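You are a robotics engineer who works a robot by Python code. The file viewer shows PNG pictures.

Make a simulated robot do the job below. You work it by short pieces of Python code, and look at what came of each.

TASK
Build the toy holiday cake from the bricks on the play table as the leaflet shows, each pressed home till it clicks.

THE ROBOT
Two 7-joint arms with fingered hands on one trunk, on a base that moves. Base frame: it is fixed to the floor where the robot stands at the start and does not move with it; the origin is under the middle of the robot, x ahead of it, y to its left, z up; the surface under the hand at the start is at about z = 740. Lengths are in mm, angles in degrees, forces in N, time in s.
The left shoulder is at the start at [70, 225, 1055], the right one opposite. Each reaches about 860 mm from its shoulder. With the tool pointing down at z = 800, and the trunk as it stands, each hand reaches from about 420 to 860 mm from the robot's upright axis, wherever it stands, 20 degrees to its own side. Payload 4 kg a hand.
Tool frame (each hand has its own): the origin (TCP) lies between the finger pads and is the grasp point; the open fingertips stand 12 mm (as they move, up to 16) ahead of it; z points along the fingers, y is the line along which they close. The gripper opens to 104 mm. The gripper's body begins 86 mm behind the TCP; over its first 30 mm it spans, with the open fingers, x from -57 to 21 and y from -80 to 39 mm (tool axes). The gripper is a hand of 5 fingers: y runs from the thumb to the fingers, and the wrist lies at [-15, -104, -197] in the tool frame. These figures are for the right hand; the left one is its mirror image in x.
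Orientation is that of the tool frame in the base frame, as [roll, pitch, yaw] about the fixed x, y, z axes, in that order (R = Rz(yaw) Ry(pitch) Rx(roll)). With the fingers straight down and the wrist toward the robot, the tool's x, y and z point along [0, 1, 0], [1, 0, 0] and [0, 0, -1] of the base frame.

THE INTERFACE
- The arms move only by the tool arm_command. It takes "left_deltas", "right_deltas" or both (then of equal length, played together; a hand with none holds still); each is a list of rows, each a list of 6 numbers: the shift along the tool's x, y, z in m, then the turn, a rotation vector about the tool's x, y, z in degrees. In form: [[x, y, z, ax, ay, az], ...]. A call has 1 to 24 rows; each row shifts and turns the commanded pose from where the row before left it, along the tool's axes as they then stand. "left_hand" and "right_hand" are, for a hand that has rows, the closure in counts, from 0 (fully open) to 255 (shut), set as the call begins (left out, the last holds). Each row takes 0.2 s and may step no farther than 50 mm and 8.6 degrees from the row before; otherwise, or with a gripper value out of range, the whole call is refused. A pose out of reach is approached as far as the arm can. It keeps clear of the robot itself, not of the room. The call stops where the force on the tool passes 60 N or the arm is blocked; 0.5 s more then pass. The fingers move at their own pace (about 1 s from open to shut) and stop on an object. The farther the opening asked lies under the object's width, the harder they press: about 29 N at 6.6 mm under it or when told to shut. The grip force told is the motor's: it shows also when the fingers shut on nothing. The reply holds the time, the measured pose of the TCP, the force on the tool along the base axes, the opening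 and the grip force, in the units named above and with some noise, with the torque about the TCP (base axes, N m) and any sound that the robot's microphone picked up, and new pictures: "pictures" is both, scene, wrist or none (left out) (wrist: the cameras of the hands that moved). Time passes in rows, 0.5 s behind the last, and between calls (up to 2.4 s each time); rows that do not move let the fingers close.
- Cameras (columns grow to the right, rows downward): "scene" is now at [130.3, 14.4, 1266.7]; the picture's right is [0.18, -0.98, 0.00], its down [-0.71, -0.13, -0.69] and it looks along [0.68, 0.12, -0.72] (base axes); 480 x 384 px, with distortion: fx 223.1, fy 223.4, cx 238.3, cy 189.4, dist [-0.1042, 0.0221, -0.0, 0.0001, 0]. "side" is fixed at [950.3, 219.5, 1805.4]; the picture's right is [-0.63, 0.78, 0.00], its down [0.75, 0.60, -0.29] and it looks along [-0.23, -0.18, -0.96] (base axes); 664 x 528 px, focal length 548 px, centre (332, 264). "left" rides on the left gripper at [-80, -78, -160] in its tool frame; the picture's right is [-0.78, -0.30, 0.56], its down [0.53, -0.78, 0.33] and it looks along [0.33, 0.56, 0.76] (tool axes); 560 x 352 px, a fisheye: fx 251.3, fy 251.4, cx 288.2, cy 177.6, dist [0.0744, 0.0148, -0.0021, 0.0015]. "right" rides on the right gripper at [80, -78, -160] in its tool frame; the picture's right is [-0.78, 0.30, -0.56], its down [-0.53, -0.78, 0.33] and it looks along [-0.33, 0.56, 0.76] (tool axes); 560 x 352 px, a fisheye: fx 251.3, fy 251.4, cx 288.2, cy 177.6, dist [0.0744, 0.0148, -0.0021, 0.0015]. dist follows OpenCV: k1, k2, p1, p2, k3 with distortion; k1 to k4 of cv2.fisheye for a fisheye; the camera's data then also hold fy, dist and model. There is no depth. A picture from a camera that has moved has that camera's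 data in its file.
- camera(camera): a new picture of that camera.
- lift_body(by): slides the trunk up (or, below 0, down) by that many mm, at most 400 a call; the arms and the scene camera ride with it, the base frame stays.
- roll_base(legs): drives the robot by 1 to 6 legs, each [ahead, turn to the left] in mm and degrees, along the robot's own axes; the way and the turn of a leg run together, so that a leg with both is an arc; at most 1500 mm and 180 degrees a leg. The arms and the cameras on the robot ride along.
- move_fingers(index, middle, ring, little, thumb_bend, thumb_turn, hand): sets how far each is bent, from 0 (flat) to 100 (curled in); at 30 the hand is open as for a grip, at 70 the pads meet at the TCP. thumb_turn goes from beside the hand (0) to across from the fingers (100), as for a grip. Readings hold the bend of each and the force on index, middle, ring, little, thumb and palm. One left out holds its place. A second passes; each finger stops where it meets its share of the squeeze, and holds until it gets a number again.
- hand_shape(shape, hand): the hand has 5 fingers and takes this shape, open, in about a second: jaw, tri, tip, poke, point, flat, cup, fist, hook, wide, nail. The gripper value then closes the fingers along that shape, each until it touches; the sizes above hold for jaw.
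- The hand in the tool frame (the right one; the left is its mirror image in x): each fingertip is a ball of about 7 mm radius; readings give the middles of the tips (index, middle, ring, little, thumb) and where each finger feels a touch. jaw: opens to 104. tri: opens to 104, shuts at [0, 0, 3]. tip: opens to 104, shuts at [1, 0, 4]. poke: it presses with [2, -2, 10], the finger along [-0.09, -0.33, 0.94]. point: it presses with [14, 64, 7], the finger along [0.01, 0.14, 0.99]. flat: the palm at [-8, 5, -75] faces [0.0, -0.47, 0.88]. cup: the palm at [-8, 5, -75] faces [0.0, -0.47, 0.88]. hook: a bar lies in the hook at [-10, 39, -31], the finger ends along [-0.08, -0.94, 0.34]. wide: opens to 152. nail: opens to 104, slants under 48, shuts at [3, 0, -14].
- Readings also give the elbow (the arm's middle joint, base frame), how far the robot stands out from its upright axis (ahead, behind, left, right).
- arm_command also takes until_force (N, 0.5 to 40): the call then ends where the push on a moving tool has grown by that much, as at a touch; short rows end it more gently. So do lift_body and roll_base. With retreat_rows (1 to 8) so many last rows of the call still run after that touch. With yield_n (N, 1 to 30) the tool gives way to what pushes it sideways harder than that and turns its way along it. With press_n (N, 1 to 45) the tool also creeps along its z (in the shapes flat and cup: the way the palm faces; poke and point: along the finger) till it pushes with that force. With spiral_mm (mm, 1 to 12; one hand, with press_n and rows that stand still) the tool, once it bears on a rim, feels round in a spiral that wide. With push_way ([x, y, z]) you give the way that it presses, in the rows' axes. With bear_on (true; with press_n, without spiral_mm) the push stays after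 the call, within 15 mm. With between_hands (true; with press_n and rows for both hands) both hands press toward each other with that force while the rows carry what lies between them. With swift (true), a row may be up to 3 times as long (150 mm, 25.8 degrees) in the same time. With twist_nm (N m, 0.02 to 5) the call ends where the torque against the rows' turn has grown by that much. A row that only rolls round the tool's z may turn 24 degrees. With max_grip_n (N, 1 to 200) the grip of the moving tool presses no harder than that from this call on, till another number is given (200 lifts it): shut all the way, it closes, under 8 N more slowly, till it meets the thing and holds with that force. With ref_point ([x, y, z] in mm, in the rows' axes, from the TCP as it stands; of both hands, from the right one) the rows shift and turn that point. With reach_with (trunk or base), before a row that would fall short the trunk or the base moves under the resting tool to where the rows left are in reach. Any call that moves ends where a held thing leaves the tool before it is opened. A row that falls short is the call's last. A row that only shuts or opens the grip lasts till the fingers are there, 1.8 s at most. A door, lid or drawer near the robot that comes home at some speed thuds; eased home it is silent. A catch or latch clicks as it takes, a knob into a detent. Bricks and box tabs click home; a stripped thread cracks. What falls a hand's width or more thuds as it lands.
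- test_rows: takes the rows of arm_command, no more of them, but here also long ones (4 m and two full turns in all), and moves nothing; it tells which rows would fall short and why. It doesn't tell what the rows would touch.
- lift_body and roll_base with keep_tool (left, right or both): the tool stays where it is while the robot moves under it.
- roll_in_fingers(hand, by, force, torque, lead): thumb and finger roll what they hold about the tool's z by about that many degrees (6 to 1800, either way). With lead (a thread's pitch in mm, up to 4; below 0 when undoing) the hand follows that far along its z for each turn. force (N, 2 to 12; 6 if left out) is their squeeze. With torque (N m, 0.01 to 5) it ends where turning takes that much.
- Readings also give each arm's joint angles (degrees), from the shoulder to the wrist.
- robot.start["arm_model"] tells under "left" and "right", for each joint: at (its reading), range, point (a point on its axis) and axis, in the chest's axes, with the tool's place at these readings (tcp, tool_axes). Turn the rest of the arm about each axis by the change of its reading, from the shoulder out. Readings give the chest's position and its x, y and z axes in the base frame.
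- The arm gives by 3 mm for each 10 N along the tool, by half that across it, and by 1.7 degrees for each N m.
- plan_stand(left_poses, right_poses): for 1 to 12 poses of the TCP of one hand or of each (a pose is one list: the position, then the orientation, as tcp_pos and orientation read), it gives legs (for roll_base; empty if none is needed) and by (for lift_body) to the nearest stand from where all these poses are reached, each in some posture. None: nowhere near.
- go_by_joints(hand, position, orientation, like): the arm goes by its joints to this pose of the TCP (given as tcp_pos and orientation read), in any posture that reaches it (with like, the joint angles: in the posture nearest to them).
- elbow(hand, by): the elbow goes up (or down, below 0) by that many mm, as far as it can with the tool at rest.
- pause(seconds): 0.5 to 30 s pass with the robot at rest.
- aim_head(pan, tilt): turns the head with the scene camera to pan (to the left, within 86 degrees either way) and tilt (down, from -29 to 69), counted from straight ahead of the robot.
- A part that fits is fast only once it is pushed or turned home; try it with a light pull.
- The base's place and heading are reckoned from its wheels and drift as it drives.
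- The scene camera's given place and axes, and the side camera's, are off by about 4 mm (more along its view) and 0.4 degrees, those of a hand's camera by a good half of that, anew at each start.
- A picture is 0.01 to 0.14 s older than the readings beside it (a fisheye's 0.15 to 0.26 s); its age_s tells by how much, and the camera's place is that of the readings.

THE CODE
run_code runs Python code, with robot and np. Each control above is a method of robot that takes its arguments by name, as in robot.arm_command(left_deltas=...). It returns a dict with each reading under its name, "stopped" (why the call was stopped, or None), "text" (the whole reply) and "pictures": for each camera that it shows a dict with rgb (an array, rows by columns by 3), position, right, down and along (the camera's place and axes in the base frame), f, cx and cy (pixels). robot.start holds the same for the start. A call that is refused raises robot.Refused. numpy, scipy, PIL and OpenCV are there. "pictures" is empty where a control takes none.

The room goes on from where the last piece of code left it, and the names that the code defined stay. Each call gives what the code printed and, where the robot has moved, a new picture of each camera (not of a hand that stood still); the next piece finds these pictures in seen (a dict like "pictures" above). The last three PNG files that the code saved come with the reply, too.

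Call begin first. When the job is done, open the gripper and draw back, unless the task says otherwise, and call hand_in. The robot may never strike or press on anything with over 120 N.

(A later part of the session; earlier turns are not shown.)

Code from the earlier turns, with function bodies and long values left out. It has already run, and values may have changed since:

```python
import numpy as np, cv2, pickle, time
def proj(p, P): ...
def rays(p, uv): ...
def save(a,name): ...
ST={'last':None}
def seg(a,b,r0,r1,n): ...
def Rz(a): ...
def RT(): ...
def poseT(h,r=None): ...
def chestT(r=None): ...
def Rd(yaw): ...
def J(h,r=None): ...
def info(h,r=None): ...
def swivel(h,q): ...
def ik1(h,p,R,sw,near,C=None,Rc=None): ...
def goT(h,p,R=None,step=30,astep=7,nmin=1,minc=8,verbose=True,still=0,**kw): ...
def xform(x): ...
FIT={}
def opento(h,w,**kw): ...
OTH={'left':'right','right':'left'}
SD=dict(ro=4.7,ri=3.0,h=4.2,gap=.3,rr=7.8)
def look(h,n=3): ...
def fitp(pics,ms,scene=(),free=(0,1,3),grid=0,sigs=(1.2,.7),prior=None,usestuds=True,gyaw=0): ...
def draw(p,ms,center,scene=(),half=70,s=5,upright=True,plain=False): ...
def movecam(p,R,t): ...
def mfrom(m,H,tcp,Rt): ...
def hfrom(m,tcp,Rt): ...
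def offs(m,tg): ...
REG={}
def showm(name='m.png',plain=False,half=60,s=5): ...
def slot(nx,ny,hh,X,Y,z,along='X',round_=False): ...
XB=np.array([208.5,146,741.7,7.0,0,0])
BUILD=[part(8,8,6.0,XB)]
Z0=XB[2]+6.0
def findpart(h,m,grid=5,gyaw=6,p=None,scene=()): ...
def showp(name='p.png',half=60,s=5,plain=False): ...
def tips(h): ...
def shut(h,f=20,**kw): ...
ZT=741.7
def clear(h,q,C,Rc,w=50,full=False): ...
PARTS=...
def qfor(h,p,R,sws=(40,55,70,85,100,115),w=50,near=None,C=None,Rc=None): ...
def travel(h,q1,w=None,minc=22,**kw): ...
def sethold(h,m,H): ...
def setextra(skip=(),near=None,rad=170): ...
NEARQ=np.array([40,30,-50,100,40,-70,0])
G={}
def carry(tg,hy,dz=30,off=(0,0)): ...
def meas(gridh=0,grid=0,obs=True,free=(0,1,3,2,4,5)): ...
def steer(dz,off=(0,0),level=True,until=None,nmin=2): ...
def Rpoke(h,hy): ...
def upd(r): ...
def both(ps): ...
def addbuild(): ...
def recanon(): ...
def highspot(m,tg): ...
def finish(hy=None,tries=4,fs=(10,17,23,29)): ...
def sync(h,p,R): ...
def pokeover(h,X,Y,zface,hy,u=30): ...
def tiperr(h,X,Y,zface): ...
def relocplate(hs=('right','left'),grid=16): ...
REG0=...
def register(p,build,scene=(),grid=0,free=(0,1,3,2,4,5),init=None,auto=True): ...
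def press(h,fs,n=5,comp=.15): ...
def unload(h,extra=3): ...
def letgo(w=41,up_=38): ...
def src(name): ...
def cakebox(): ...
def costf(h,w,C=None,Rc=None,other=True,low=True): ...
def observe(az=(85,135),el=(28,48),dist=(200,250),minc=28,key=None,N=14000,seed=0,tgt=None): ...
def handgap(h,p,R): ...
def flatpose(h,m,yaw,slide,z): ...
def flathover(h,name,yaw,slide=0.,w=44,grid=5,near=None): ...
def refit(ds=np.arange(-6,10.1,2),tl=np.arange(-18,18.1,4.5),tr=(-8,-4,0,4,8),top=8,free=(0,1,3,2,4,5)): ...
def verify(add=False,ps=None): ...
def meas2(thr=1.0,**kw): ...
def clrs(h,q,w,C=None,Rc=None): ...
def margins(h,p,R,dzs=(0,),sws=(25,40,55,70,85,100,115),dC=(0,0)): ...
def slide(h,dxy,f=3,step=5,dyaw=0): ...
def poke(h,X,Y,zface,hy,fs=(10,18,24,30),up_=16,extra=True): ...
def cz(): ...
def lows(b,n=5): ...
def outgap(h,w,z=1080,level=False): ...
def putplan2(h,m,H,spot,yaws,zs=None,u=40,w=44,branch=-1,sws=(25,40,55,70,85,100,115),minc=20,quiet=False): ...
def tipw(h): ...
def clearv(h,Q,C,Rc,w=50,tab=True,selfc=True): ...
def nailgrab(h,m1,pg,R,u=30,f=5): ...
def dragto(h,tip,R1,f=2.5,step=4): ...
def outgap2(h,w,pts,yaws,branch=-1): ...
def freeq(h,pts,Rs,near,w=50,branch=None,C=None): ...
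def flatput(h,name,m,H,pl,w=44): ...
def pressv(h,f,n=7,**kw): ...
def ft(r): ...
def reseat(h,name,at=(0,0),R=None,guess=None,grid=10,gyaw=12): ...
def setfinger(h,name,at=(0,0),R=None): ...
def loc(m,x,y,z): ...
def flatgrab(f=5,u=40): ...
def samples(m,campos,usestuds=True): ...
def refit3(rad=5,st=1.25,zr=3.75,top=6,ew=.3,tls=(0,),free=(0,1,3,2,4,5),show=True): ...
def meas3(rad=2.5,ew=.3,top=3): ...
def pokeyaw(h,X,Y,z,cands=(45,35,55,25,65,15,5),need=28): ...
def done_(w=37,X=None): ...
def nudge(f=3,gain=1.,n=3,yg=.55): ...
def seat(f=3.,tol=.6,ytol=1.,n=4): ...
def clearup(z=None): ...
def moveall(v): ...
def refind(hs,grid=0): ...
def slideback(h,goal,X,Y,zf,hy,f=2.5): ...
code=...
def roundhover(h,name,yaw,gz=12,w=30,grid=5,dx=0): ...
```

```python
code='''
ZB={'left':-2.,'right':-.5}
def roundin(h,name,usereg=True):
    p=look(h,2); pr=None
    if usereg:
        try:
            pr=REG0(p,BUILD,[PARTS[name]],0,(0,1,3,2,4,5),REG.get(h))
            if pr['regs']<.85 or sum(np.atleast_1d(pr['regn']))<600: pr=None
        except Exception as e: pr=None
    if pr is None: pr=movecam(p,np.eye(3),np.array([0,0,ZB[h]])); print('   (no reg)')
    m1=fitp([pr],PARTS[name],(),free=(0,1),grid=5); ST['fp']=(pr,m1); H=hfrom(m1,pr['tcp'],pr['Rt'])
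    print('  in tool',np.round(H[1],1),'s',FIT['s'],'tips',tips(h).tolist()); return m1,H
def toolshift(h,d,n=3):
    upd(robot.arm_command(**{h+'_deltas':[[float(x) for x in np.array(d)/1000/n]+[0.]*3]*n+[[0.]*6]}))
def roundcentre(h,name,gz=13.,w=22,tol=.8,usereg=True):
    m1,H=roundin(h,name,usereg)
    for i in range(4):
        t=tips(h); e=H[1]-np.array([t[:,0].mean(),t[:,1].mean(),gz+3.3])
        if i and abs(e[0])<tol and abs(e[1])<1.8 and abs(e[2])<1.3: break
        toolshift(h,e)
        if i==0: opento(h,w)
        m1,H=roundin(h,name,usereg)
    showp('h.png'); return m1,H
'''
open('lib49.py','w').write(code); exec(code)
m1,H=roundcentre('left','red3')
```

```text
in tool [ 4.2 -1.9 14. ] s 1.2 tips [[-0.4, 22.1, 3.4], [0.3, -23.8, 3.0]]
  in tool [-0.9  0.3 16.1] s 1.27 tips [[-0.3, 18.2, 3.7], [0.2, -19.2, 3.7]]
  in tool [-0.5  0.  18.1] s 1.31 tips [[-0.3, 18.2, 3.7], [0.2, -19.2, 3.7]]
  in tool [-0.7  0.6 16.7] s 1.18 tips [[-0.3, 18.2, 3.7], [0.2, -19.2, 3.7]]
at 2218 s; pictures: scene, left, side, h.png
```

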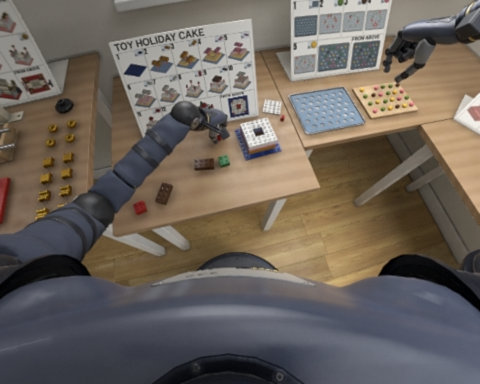

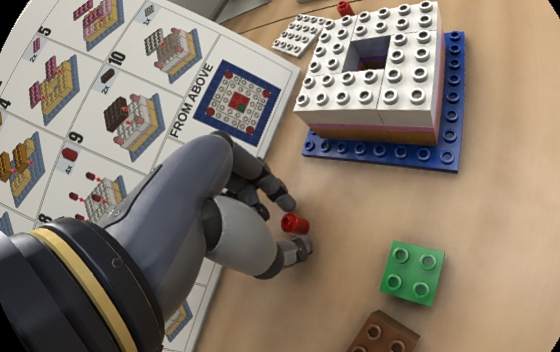

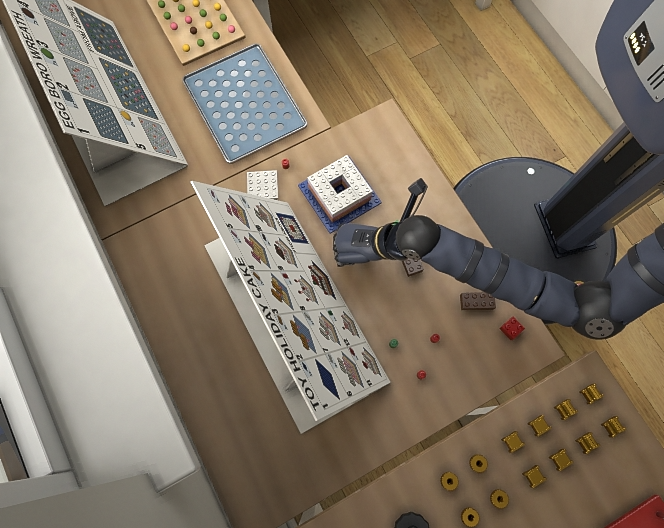

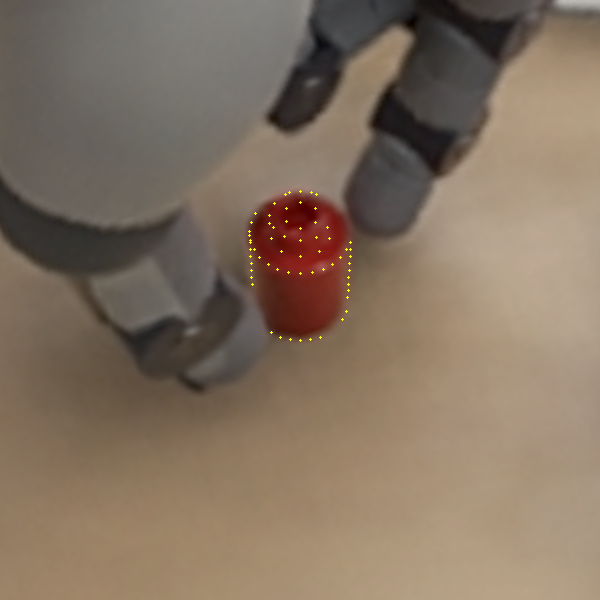

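```python
h='left'
shut(h,4,n=6); m1,H=roundin(h,'red3'); showp('p.png')
shut(h,8,n=4); m1,H=roundin(h,'red3'); showp('h.png'); print(ST['last'][h+'_touch'])
```

```text
l T [252.9 270.8 756.2] yaw -44.7 tilt [-0.2  0.1] F [-0.1 -0.1 -0.1] w 9.6 gf 3.8 q [ 32  18 -44  85  28 -60  10] clr 36 leaf 34 stop None []
  tips [[-0.6, 14.3, 4.0], [0.0, -13.3, 3.2]] [4.7, 0.0, 0.0, 0.1, 4.8, 0.0]
  in tool [-0.4  2.2 16.7] s 1.06 tips [[-0.6, 14.3, 4.0], [0.0, -13.3, 3.2]]
l T [252.9 270.8 756.3] yaw -44.7 tilt [-0.2  0.1] F [-0.1 -0.  -0. ] w 8.6 gf 7.8 q [ 32  18 -44  85  28 -60  10] clr 36 leaf 34 stop None []
  tips [[0.3, 13.5, 3.6], [0.0, -11.9, 2.8]] [8.0, 0.0, 0.0, 0.0, 8.1, 0.0]
  in tool [ 0.2  1.9 16.9] s 0.95 tips [[0.3, 13.5, 3.6], [0.0, -11.9, 2.8]]
[[0.1, 9.0, 3.8], None, None, None, [-0.3, -6.9, 3.4]]
at 2221 s; pictures: scene, left, side, p.png, h.png
```

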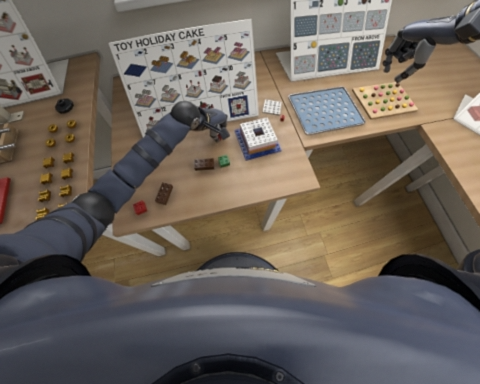

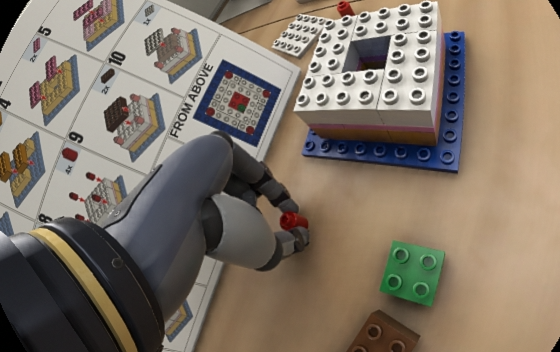

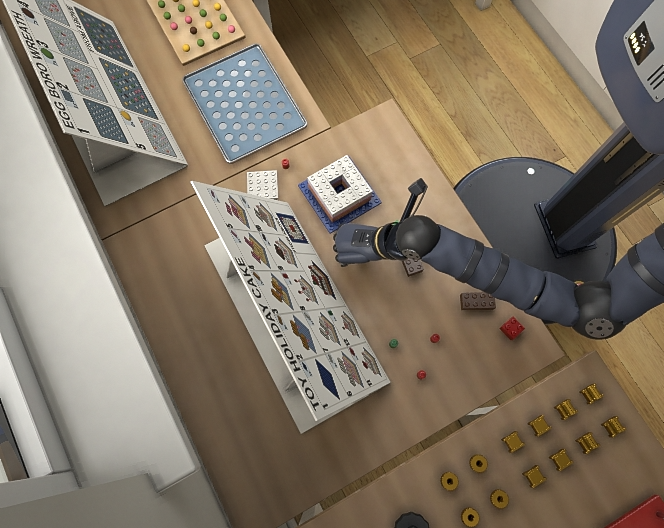

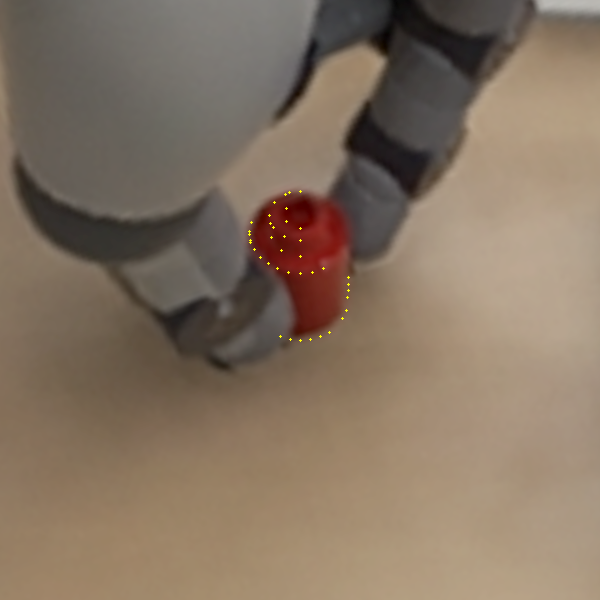

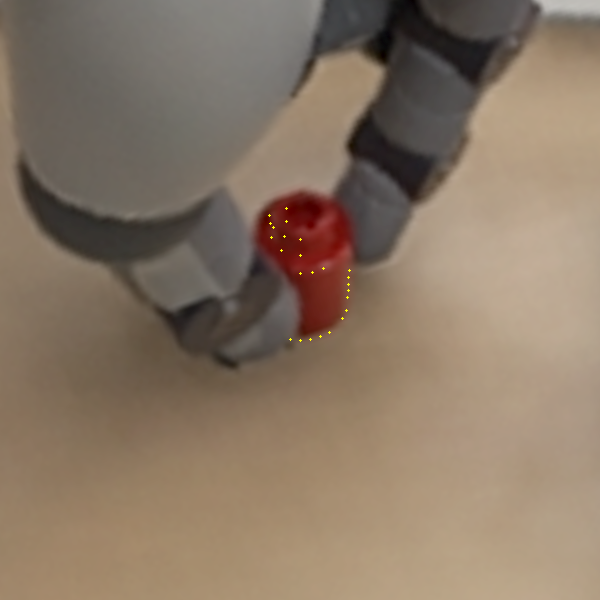

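```python
code='''
def roundlift(h,name,m1,H):
    goT(h,poseT(h)[0]+[0,0,40],step=8,verbose=False); sethold(h,m1,H); del PARTS[name]; G.update(h=h,m=m1,H=H,name=name)
    print('  lifted',tips(h).tolist(),ST['last'][h+'_finger forces'])
'''
open('lib50.py','w').write(code); exec(code)
roundlift('left','red3',m1,H)
tg=slot(1,1,19.2,1.5,6.5,Z0+44.8,'X',True); carry(tg,-45,dz=22)
observe(az=(195,260),el=(15,32),N=40000,tgt=tg['x'][:3]+[-10,-10,5])
meas(grid=2.5); showm('p.png',plain=True,half=30,s=10); showm('m.png',half=30,s=10)
import glob
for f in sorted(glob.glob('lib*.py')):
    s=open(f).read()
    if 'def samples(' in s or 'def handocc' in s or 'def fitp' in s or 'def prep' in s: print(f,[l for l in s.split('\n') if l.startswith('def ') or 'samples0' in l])
```

```text
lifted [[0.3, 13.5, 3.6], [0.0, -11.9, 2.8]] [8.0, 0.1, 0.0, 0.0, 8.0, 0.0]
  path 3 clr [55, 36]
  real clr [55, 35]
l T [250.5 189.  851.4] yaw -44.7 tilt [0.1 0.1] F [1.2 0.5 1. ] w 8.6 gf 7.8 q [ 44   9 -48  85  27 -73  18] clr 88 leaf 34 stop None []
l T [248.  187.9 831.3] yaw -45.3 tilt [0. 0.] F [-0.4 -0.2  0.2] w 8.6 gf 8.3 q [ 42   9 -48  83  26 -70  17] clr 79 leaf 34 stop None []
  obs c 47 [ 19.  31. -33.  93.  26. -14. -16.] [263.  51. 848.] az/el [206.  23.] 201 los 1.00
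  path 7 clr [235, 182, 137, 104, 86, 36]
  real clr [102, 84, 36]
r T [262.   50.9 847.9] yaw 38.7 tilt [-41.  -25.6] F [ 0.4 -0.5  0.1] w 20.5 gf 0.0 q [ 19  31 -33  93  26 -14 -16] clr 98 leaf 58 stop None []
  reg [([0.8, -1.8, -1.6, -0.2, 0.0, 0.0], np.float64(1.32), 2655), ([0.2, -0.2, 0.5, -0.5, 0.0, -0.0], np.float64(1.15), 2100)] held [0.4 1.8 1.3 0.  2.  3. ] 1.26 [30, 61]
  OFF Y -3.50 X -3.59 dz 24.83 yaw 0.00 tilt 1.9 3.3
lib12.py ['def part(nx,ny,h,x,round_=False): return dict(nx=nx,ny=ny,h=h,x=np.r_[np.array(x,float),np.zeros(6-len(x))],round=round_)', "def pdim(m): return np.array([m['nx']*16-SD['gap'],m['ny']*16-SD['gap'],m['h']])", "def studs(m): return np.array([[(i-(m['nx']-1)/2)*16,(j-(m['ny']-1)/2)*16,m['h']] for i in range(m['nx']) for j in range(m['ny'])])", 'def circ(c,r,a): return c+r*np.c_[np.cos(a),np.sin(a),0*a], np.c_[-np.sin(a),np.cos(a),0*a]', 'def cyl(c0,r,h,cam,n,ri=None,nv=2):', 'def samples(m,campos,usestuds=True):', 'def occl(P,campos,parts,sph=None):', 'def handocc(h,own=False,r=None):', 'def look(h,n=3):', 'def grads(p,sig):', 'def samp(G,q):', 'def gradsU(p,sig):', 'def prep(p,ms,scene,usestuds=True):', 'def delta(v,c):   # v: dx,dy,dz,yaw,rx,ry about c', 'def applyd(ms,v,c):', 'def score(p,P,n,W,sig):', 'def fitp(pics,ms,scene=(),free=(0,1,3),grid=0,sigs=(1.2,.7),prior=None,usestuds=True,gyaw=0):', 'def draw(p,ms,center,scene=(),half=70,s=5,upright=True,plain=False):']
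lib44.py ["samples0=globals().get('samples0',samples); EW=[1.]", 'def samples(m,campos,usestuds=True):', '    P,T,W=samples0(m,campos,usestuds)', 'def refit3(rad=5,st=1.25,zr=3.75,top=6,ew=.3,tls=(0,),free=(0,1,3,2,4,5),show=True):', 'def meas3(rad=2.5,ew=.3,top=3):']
at 2231 s; pictures: scene, right, left, side, p.png, m.png
```

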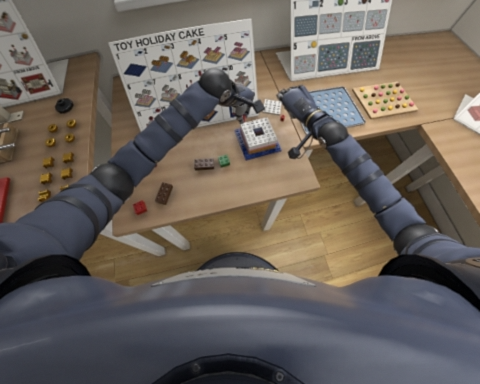

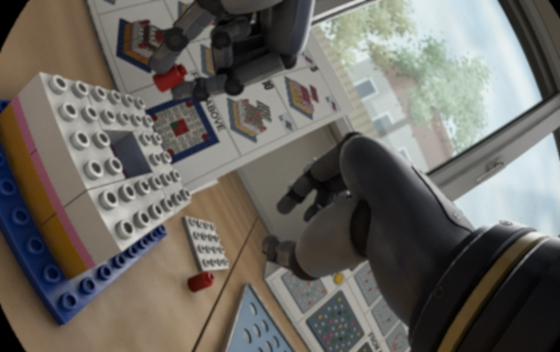

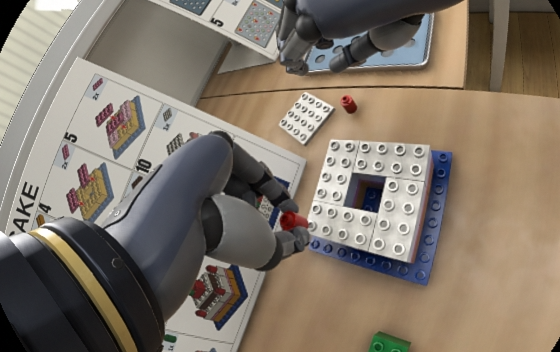

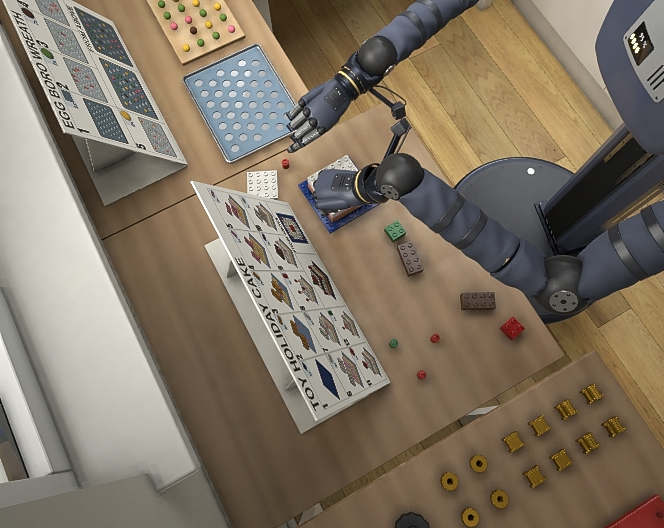

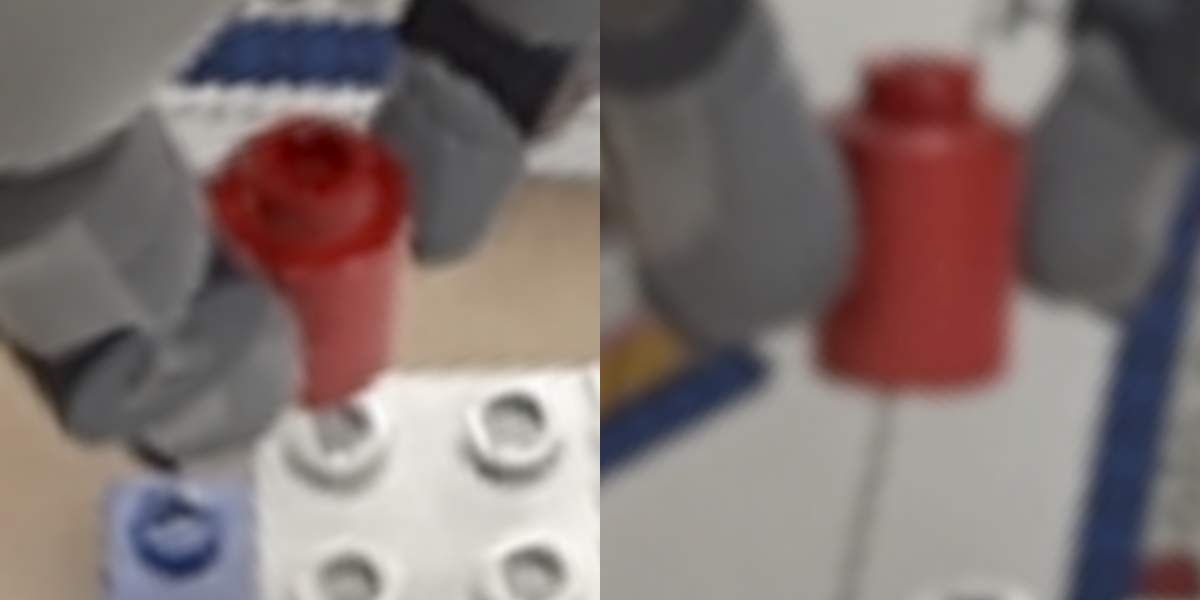

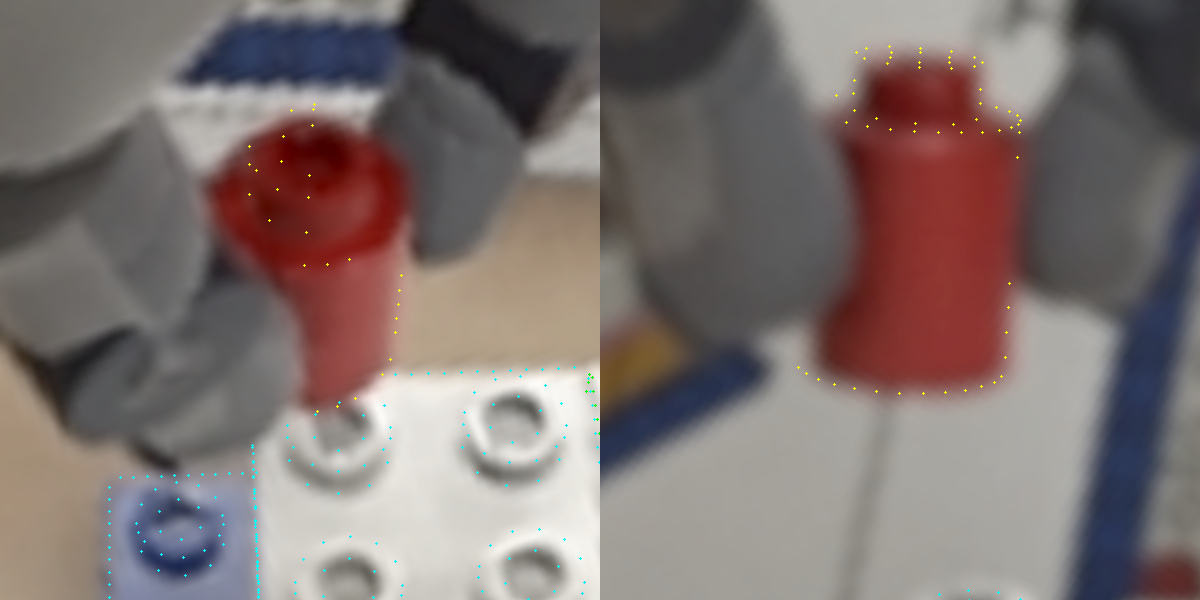

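```python
import re
names=[]
for i in range(0,51):
    try: s=open('lib%d.py'%i).read()
    except: continue
    names.append('%d:'%i+','.join(re.findall(r'^def (\w+)',s,re.M)))
print(' | '.join(names))
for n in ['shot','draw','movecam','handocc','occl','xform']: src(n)
print(SD, [k for k in G['ps'][0]])
```

```text
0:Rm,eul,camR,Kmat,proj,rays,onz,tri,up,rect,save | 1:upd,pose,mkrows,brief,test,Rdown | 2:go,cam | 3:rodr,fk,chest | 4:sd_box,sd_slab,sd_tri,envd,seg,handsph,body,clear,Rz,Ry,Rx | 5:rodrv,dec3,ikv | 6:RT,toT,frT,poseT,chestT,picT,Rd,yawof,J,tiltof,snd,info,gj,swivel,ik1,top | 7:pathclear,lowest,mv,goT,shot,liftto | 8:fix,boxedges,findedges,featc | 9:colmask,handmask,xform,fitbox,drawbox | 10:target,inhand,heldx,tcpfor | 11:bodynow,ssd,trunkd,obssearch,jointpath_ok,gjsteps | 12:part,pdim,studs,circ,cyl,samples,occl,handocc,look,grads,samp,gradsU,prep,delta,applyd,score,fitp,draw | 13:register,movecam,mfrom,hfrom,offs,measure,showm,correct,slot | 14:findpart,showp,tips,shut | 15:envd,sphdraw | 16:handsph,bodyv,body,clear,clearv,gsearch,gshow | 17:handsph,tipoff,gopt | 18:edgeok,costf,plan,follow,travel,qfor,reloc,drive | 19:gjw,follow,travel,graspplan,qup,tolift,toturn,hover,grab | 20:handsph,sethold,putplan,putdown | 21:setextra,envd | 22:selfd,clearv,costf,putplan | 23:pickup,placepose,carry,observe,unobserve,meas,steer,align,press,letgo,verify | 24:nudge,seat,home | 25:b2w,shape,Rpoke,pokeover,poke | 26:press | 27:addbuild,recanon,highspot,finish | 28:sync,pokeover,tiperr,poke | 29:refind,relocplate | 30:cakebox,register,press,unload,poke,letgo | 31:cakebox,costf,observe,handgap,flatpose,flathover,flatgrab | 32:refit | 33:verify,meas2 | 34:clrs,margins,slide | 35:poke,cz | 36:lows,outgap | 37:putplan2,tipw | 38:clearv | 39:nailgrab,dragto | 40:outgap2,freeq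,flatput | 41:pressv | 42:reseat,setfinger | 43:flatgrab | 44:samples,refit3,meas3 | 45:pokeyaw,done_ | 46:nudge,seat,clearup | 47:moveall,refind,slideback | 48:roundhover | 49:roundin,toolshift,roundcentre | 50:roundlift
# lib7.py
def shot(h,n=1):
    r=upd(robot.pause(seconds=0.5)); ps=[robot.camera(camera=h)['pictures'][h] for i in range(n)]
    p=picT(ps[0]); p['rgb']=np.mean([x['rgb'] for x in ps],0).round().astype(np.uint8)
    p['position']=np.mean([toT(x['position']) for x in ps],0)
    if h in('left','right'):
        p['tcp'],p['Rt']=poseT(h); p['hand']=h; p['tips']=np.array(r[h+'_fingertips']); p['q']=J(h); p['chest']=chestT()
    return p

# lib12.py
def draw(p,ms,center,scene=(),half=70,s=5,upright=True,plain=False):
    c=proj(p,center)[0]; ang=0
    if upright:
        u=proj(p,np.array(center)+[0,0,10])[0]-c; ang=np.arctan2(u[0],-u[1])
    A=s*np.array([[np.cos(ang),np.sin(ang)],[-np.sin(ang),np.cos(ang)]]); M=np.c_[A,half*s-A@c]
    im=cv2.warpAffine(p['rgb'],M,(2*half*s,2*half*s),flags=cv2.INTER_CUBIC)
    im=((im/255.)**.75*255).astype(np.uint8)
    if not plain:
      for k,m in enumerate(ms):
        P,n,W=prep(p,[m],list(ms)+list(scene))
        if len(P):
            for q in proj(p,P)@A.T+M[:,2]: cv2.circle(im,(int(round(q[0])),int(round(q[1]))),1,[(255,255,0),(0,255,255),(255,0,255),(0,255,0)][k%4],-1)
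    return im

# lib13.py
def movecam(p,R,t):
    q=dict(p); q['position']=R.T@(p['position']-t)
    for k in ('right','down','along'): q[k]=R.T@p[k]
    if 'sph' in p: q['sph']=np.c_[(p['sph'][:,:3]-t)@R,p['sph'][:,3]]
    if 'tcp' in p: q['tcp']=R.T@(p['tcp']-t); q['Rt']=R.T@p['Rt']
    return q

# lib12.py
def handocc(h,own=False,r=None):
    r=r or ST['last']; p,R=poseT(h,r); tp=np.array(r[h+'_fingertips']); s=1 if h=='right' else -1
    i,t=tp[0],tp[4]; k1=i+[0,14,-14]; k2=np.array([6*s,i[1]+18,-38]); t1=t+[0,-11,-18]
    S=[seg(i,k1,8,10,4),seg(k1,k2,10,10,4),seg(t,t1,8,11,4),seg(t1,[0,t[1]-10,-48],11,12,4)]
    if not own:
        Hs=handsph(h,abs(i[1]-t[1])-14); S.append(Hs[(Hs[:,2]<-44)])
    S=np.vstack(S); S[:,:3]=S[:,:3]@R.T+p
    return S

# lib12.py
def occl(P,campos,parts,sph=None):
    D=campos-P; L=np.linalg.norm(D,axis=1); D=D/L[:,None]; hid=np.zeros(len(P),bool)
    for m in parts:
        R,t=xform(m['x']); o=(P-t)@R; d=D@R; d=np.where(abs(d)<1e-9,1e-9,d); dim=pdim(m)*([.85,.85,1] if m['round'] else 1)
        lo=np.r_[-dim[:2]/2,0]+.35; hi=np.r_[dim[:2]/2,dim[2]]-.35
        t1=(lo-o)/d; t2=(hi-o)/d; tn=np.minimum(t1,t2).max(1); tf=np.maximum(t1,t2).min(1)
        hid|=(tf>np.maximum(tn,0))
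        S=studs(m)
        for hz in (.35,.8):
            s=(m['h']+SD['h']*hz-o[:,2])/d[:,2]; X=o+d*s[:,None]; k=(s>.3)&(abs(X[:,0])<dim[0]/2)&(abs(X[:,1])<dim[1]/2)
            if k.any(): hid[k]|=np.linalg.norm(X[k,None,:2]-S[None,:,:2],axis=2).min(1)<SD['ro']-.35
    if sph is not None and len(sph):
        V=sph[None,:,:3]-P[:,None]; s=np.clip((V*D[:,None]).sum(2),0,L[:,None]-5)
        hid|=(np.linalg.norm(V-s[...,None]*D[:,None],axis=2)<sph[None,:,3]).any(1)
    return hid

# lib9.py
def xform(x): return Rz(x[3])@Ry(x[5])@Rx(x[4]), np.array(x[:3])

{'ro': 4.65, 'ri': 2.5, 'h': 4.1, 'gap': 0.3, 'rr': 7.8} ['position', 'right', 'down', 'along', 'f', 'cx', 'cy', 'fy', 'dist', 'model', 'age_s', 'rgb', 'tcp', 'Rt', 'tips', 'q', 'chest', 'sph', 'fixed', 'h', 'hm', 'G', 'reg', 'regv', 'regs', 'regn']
at 2231 s; pictures: none, as the robot has not moved
```

```python
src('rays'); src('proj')
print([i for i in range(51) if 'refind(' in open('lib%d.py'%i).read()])
code='''
from scipy.optimize import least_squares as LSQ
from scipy import ndimage as ndi
RD=dict(r=7.5,rs=4.4,h=19.2,hs=4.0)
def rsdf(X,r=None,rs=None,hh=None):
    r=r or RD['r']; rs=rs or RD['rs']; hh=hh or RD['h']; rho=np.hypot(X[...,0],X[...,1]); z=X[...,2]
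    def cy(R,z0,z1,b=.4):
        a=rho-R+b; c=np.maximum(z0-z,z-z1)+b; return np.minimum(np.maximum(a,c),0)+np.hypot(np.maximum(a,0),np.maximum(c,0))-b
    return np.minimum(cy(r,0,hh),cy(rs,hh-2,hh+RD['hs']))
def redge(p,m,col='red',up=4,half=26):
    R,t=xform(m['x']); c=proj(p,t+R@[0,0,11.])[0]; M=np.array([[up,0,half*up-up*c[0]],[0,up,half*up-up*c[1]]],float)
    im=cv2.warpAffine(p['rgb'],M,(2*half*up,2*half*up),flags=cv2.INTER_CUBIC).astype(float); r,g,b=im[...,0],im[...,1],im[...,2]
    if col=='red': d=r-g-1.3*np.maximum(g-b,0)*0; nd=(r-np.maximum(g,b))/(r+12)
    else: d=g-r; nd=(g-np.maximum(r,b))/(g+12)
    thr=.36 if col=='red' else .16
    lab,n=ndi.label(nd>thr)
    if not n: return None
    yy,xx=np.mgrid[:im.shape[0],:im.shape[1]]; w=np.exp(-((yy-half*up)**2+(xx-half*up)**2)/(2*(7*up)**2))
    k=1+np.argmax(ndi.sum(w,lab,range(1,n+1))); mk=ndi.binary_fill_holes(ndi.binary_closing(lab==k,iterations=3))
    cs=max(cv2.findContours(mk.astype(np.uint8),cv2.RETR_EXTERNAL,cv2.CHAIN_APPROX_NONE)[0],key=len)[:,0].astype(float)[::3]
    sm=ndi.gaussian_filter(mk.astype(float),up); gy,gx=np.gradient(sm); at=lambda A,q:ndi.map_coordinates(A,[q[...,1],q[...,0]],order=1,mode='nearest')
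    nrm=-np.c_[at(gx,cs),at(gy,cs)]; nrm/=np.linalg.norm(nrm,axis=1)[:,None]+1e-9
    s=np.linspace(-2.6,2.6,27)*up; Q=cs[:,None]+s[None,:,None]*nrm[:,None]; C=np.stack([at(im[...,i],Q) for i in range(3)],-1)
    L=(np.clip(C,0,255)/255)**GAM[0]; ci=L[:,:4].mean(1); co=L[:,-4:].mean(1); dv=co-ci; f=((L-ci[:,None])*dv[:,None]).sum(2)/((dv**2).sum(1)[:,None]+1e-9)
    e=s[-1]+(s[1]-s[0])/2-np.clip(f,0,1).sum(1)*(s[1]-s[0]); pts=cs+e[:,None]*nrm
    out=C[:,-4:].mean(1); ins=C[:,:4].mean(1); uv=(pts-M[:,2])/up
    return dict(uv=uv,out=out,ins=ins,D=rays(p,uv))
GAM=[2.2]
def fingersph(ps):
    S=[]
    for p in ps[:1]:
        i,t=p['tips'][0],p['tips'][4]; A=np.vstack([seg(i,i+[0,13,-14],7.6,9,5),seg(i+[0,13,-14],np.array([i[0],i[1]+18,-38]),9,9,4),seg(t,t+[0,-10,-18],8,11,5),seg(t+[0,-10,-18],[0,t[1]-10,-48],11,12,4)])
        A[:,:3]=A[:,:3]@p['Rt'].T+p['tcp']; S.append(A)
    return np.vstack(S)
def fitround(ps,m,col='red',held=True,tilt=6.,freer=False,x0=None,fixz=False):
    E=[redge(p,m,col) for p in ps]; c=m['x'][:3]+[0,0,11]; S=fingersph(ps); ts=np.arange(-18,18.1,.6)
    for p,e in zip(ps,E):
        if e is None: continue
        e['D']=e['D']/np.linalg.norm(e['D'],axis=1)[:,None]; t0=(c-p['position'])@e['D'].T
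        e['X']=p['position']+(t0[:,None]+ts)[...,None]*e['D'][:,None]
        V=S[:,:3]-p['position']; a=e['D']@V.T; dist=np.sqrt(np.maximum((V**2).sum(1)-a**2,0))-S[:,3]
        near=((dist<2.2)&(a<t0[:,None]+9)).any(1); o=e['out']; grey=(o.max(1)-o.min(1)<.22*o.max(1)+6)&(o.mean(1)<GREY[0])
        e['ok']=~(near&grey)&~((dist<-2.5)&(a<t0[:,None])).any(1)
    def mk(v): return dict(m,x=np.r_[v[:3],m['x'][3],v[3:5]])
    def res(v):
        R,t=xform(mk(v)['x']); o=[]
        for e in E:
            if e is None: continue
            d=rsdf((e['X']-t)@R,*(v[5:8] if freer else ())).min(1); e['d']=d; o.append(np.where(e['ok'],d,np.maximum(d,0)*.5)/.3*.45)
        o.append(v[3:5]/tilt); o.append((v[:3]-m['x'][:3])/np.array([8,8,.05 if fixz else 8])); return np.concatenate(o)
    v0=np.r_[m['x'][:3],m['x'][4:6],[RD['r'],RD['rs'],RD['h']] if freer else []]
    v=LSQ(res,v0,loss='soft_l1',f_scale=.6,diff_step=None,x_scale=1.).x; v=LSQ(res,v,loss='cauchy',f_scale=.7).x; res(v); ST['E']=E
    print('   round fit',np.round(v[:3]-m['x'][:3],1),'tilt',np.round(v[3:5],1),np.round(v[5:],2),[(int(e['ok'].sum()),round(float(np.median(abs(e['d'][e['ok']]))),2)) for e in E if e is not None]); return mk(v)
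GREY=[125]
def drawr(p,m,e,half=30,s=10,scene=()):
    center=m['x'][:3]+[0,0,8]; im=draw(p,list(scene),center,half=half,s=s,plain=not len(scene)); c=proj(p,center)[0]; u=proj(p,center+[0,0,10])[0]-c; ang=np.arctan2(u[0],-u[1])
    A=s*np.array([[np.cos(ang),np.sin(ang)],[-np.sin(ang),np.cos(ang)]]); b=half*s-A@c; R,t=xform(m['x']); a=np.linspace(0,2*np.pi,40)
    for r,z in ((RD['r'],0),(RD['r'],RD['h']),(RD['rs'],RD['h']+RD['hs'])):
        q=proj(p,np.c_[r*np.cos(a),r*np.sin(a),z+0*a]@R.T+t)@A.T+b; cv2.polylines(im,[q.round().astype(np.int32)],True,(255,255,0),1)
    if e is not None:
        for q,k in zip(e['uv']@A.T+b,e['ok']): cv2.circle(im,(int(q[0]),int(q[1])),2,(0,255,0) if k else (0,120,255),-1)
    return im
def showr(name='m.png'): save(np.hstack([drawr(p,ST['m'],e,scene=BUILD[-4:]) for p,e in zip(ST['ps'],ST['E'])]),name)
'''
open('lib51.py','w').write(code); exec(code)
for g in (1.,2.2):
    GAM[0]=g; m1=fitround(G['ps'],G['mm'],freer=True); print(np.round(offs(m1,G['tg']),1))
ST['m']=m1; showr()
```

```text
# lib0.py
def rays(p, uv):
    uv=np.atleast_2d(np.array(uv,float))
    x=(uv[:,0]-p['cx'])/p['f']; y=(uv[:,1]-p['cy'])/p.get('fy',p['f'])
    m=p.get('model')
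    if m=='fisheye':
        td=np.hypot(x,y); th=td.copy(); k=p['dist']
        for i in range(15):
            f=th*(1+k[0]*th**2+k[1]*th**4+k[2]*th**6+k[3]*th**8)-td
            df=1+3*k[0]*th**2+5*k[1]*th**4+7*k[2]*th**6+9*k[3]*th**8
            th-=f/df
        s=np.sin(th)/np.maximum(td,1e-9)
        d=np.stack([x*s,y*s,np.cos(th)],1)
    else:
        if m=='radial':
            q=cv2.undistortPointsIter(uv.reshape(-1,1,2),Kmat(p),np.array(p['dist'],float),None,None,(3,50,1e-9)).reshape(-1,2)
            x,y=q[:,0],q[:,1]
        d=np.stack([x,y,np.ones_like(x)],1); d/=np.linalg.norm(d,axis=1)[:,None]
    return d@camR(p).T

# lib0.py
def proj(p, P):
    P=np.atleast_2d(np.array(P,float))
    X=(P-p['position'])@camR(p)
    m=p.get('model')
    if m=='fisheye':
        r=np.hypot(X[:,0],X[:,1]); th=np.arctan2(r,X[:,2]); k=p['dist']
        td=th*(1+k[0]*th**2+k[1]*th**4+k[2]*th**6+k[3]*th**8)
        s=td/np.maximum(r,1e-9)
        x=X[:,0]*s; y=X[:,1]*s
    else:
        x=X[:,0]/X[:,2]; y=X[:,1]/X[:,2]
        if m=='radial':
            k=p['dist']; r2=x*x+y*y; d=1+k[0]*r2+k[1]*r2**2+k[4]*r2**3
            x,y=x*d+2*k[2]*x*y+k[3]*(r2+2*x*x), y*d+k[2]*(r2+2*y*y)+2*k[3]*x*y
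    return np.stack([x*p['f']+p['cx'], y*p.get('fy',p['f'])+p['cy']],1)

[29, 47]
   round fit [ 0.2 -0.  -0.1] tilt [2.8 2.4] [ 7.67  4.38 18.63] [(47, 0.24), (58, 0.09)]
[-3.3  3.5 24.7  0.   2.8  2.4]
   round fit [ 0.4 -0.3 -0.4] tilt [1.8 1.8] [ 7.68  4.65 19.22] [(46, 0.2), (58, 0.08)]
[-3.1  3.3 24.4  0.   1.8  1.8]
at 2231 s; pictures: m.png
```

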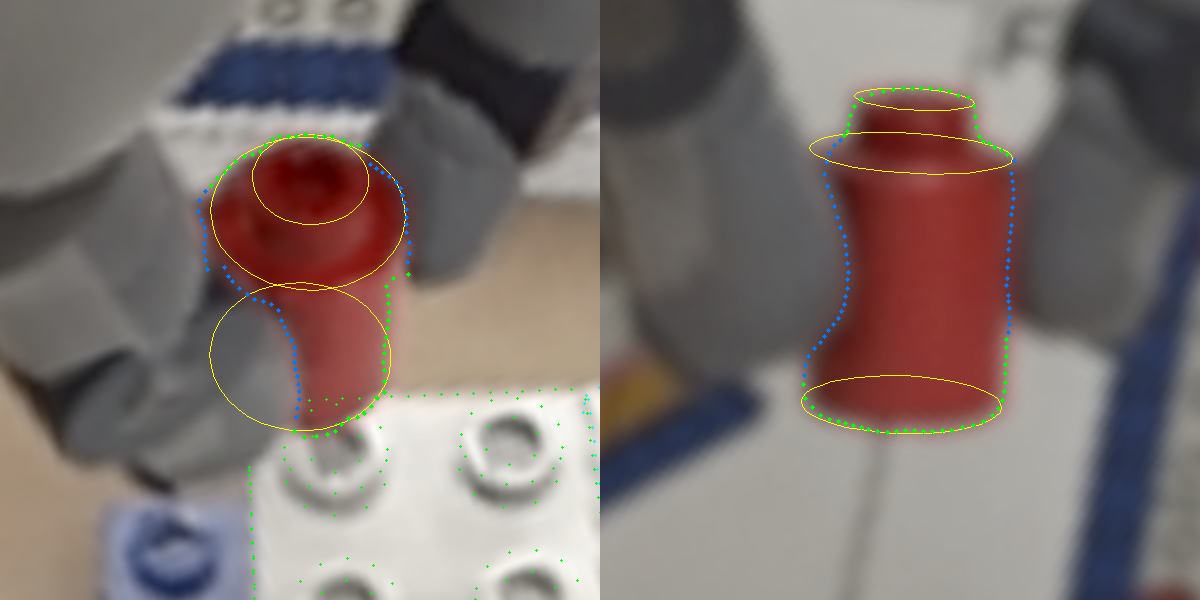

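```python
code='''
RD.update(r=7.75,rs=4.68,h=19.2,hs=4.0)
def measr(col=None,held=True):
    col=col or G.get('col','red'); h=G['h']; hs=(h,OTH[h]); raw=[look(k) for k in hs]; m0=mfrom(G['m'],G['H'],raw[0]['tcp'],raw[0]['Rt']) if held else G['mm']
    ps=[register(p,BUILD,[m0],init=REG.get(k)) for p,k in zip(raw,hs)]
    for p,k in zip(ps,hs): REG[k]=p['reg']
    if held: m0=mfrom(G['m'],G['H'],ps[0]['tcp'],ps[0]['Rt'])
    m1=fitround(ps,m0,col); G.update(ps=ps,mm=m1,H=hfrom(m1,ps[0]['tcp'],ps[0]['Rt'])); ST.update(ps=ps,m=m1); showr(); o=offs(m1,G['tg']); G['o']=o
    tl=Rz(XB[3]).T@xform(m1['x'])[0][:,2]
    print('  OFF Y %.2f X %.2f dz %.2f leanY %.1f leanX %.1f'%(o[0],-o[1],o[2],np.degrees(tl[0]),-np.degrees(tl[1])),'H',np.round(G['H'][1],1),'reg',[(np.round(p['regv'][:4],1).tolist(),float(p['regs'])) for p in ps]); return o
'''
open('lib52.py','w').write(code); exec(code)
measr(); steer(12); measr(); steer(6.5,until=3); measr()
```

```text
round fit [ 0.3  0.1 -0.5] tilt [2.1 2.3] [] [(45, 0.29), (56, 0.12)]
  OFF Y -3.31 X -3.53 dz 24.63 leanY 2.1 leanX 2.3 H [ 1.8 -0.1 16. ] reg [([1.0, -1.6, -2.1, -0.1], 1.33), ([0.2, -0.1, 0.4, -0.5], 1.14)]
   round fit [ 0.2  1.3 -1.8] tilt [-0.4 -0.7] [] [(40, 0.26), (54, 0.14)]
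  OFF Y 0.50 X -1.16 dz 11.57 leanY -0.7 leanX -0.4 H [ 2.9 -1.  17.8] reg [([1.2, -0.8, -2.8, -0.2], 1.4), ([0.2, -0.1, 0.5, -0.5], 1.15)]
   round fit [-0.6 -0.3  0.7] tilt [-1.9  1.1] [] [(39, 0.19), (55, 0.14)]
  OFF Y 0.99 X 0.58 dz 5.66 leanY 1.3 leanX -1.8 H [ 2.2 -1.2 17.1] reg [([1.1, -0.4, -1.5, -0.1], 1.42), ([0.3, -0.1, 0.5, -0.6], 1.14)]
at 2236 s; pictures: scene, left, side, m.png
```

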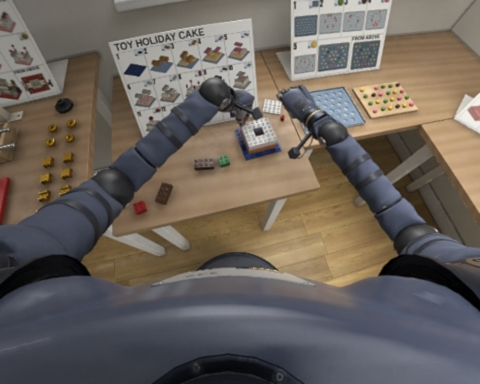

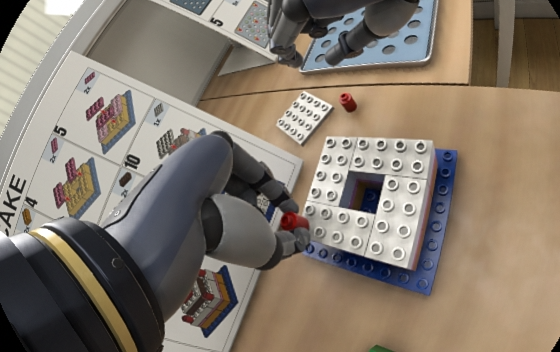

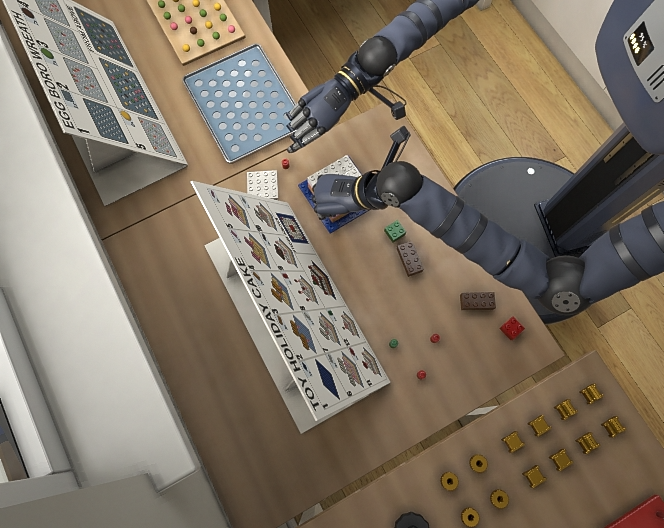

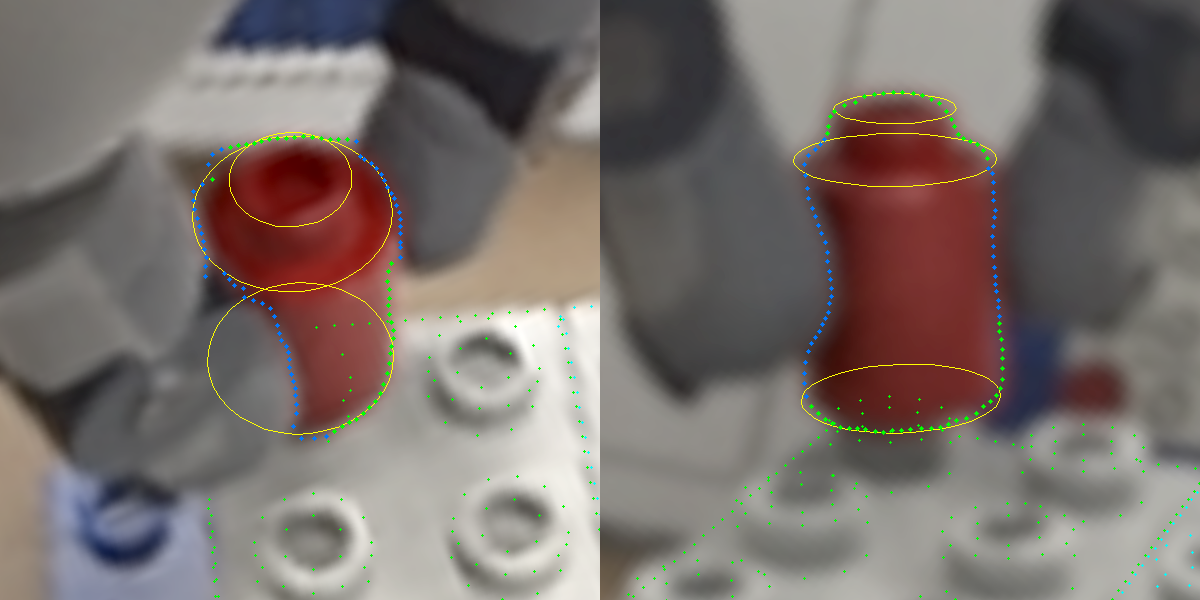

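```python
code='''
def trim(dz=5.8,tol=.5,n=5,gain=.85):
    h=G['h']
    for i in range(n):
        o=G['o']
        if np.hypot(o[0],o[1])<tol and o[2]<dz+1.5: return True
        R=poseT(h)[1]; d=Rz(XB[3])@np.array([-o[0]*gain,-o[1]*gain,np.clip(dz-o[2],-3,2)*(abs(dz-o[2])>.7)]); toolshift(h,R.T@d,2); measr()
    return False
'''
open('lib53.py','w').write(code); exec(code)
print(trim()); pressv('left',2,7); measr()
```

```text
round fit [ 1.3 -3.3  0.3] tilt [-2.2  0.3] [] [(44, 0.39), (67, 0.15)]
  OFF Y -0.14 X 0.67 dz 5.97 leanY 0.5 leanX -2.2 H [ 0.8  2.1 16.9] reg [([1.0, -0.9, -2.8, -0.3], 1.4), ([0.2, -0.2, 0.5, -0.6], 1.15)]
   round fit [ 0.7 -0.2 -0.4] tilt [-2.  -0.2] [] [(43, 0.47), (81, 0.18)]
  OFF Y 0.34 X 0.64 dz 5.86 leanY -0.1 leanX -2.1 H [ 1.1  2.7 17.3] reg [([1.0, -1.1, -3.0, -0.4], 1.43), ([0.2, -0.2, 0.4, -0.5], 1.14)]
   round fit [-1.6  1.7 -1.3] tilt [-1.8  0.8] [] [(36, 0.17), (62, 0.17)]
  OFF Y -0.52 X 0.38 dz 6.68 leanY 1.0 leanX -1.8 H [ 1.2  0.3 18.5] reg [([0.7, -1.4, -2.6, -0.0], 1.4), ([0.1, -0.2, 0.4, -0.6], 1.14)]
   round fit [-0.5  0.1 -0.8] tilt [-1.   1.5] [] [(38, 0.13), (63, 0.18)]
  OFF Y -0.56 X -0.74 dz 6.17 leanY 1.5 leanX -0.9 H [ 0.9 -0.2 19.3] reg [([0.6, -0.8, -3.5, -0.1], 1.41), ([0.1, -0.1, 0.4, -0.6], 1.14)]
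   round fit [-1.1  0.1  0.7] tilt [-2.1  2.7] [] [(39, 0.12), (59, 0.19)]
  OFF Y -0.79 X 0.29 dz 5.97 leanY 2.8 leanX -1.9 H [ 0.2 -1.  18.5] reg [([1.0, -0.0, -3.6, -0.0], 1.41), ([0.2, -0.1, 0.5, -0.6], 1.15)]
False
   pressv 2 tips [[258.9, 175.2, 64.3], [241.2, 193.6, 62.9]] F [-0.   0.1  0.9] [5.0, 0.0, 0.0, 0.0, 5.2, 0.0] w 7.1 
   round fit [3.4 2.5 2.1] tilt [0.4 2.3] [] [(29, 0.29), (48, 0.34)]
  OFF Y 0.23 X -0.03 dz 2.99 leanY 2.3 leanX 0.5 H [ 4.3 -0.3 16.4] reg [([2.1, -0.2, -3.0, 0.0], 1.42), ([0.4, -0.1, 0.4, -0.6], 1.15)]
at 2248 s; pictures: scene, left, side, m.png
```

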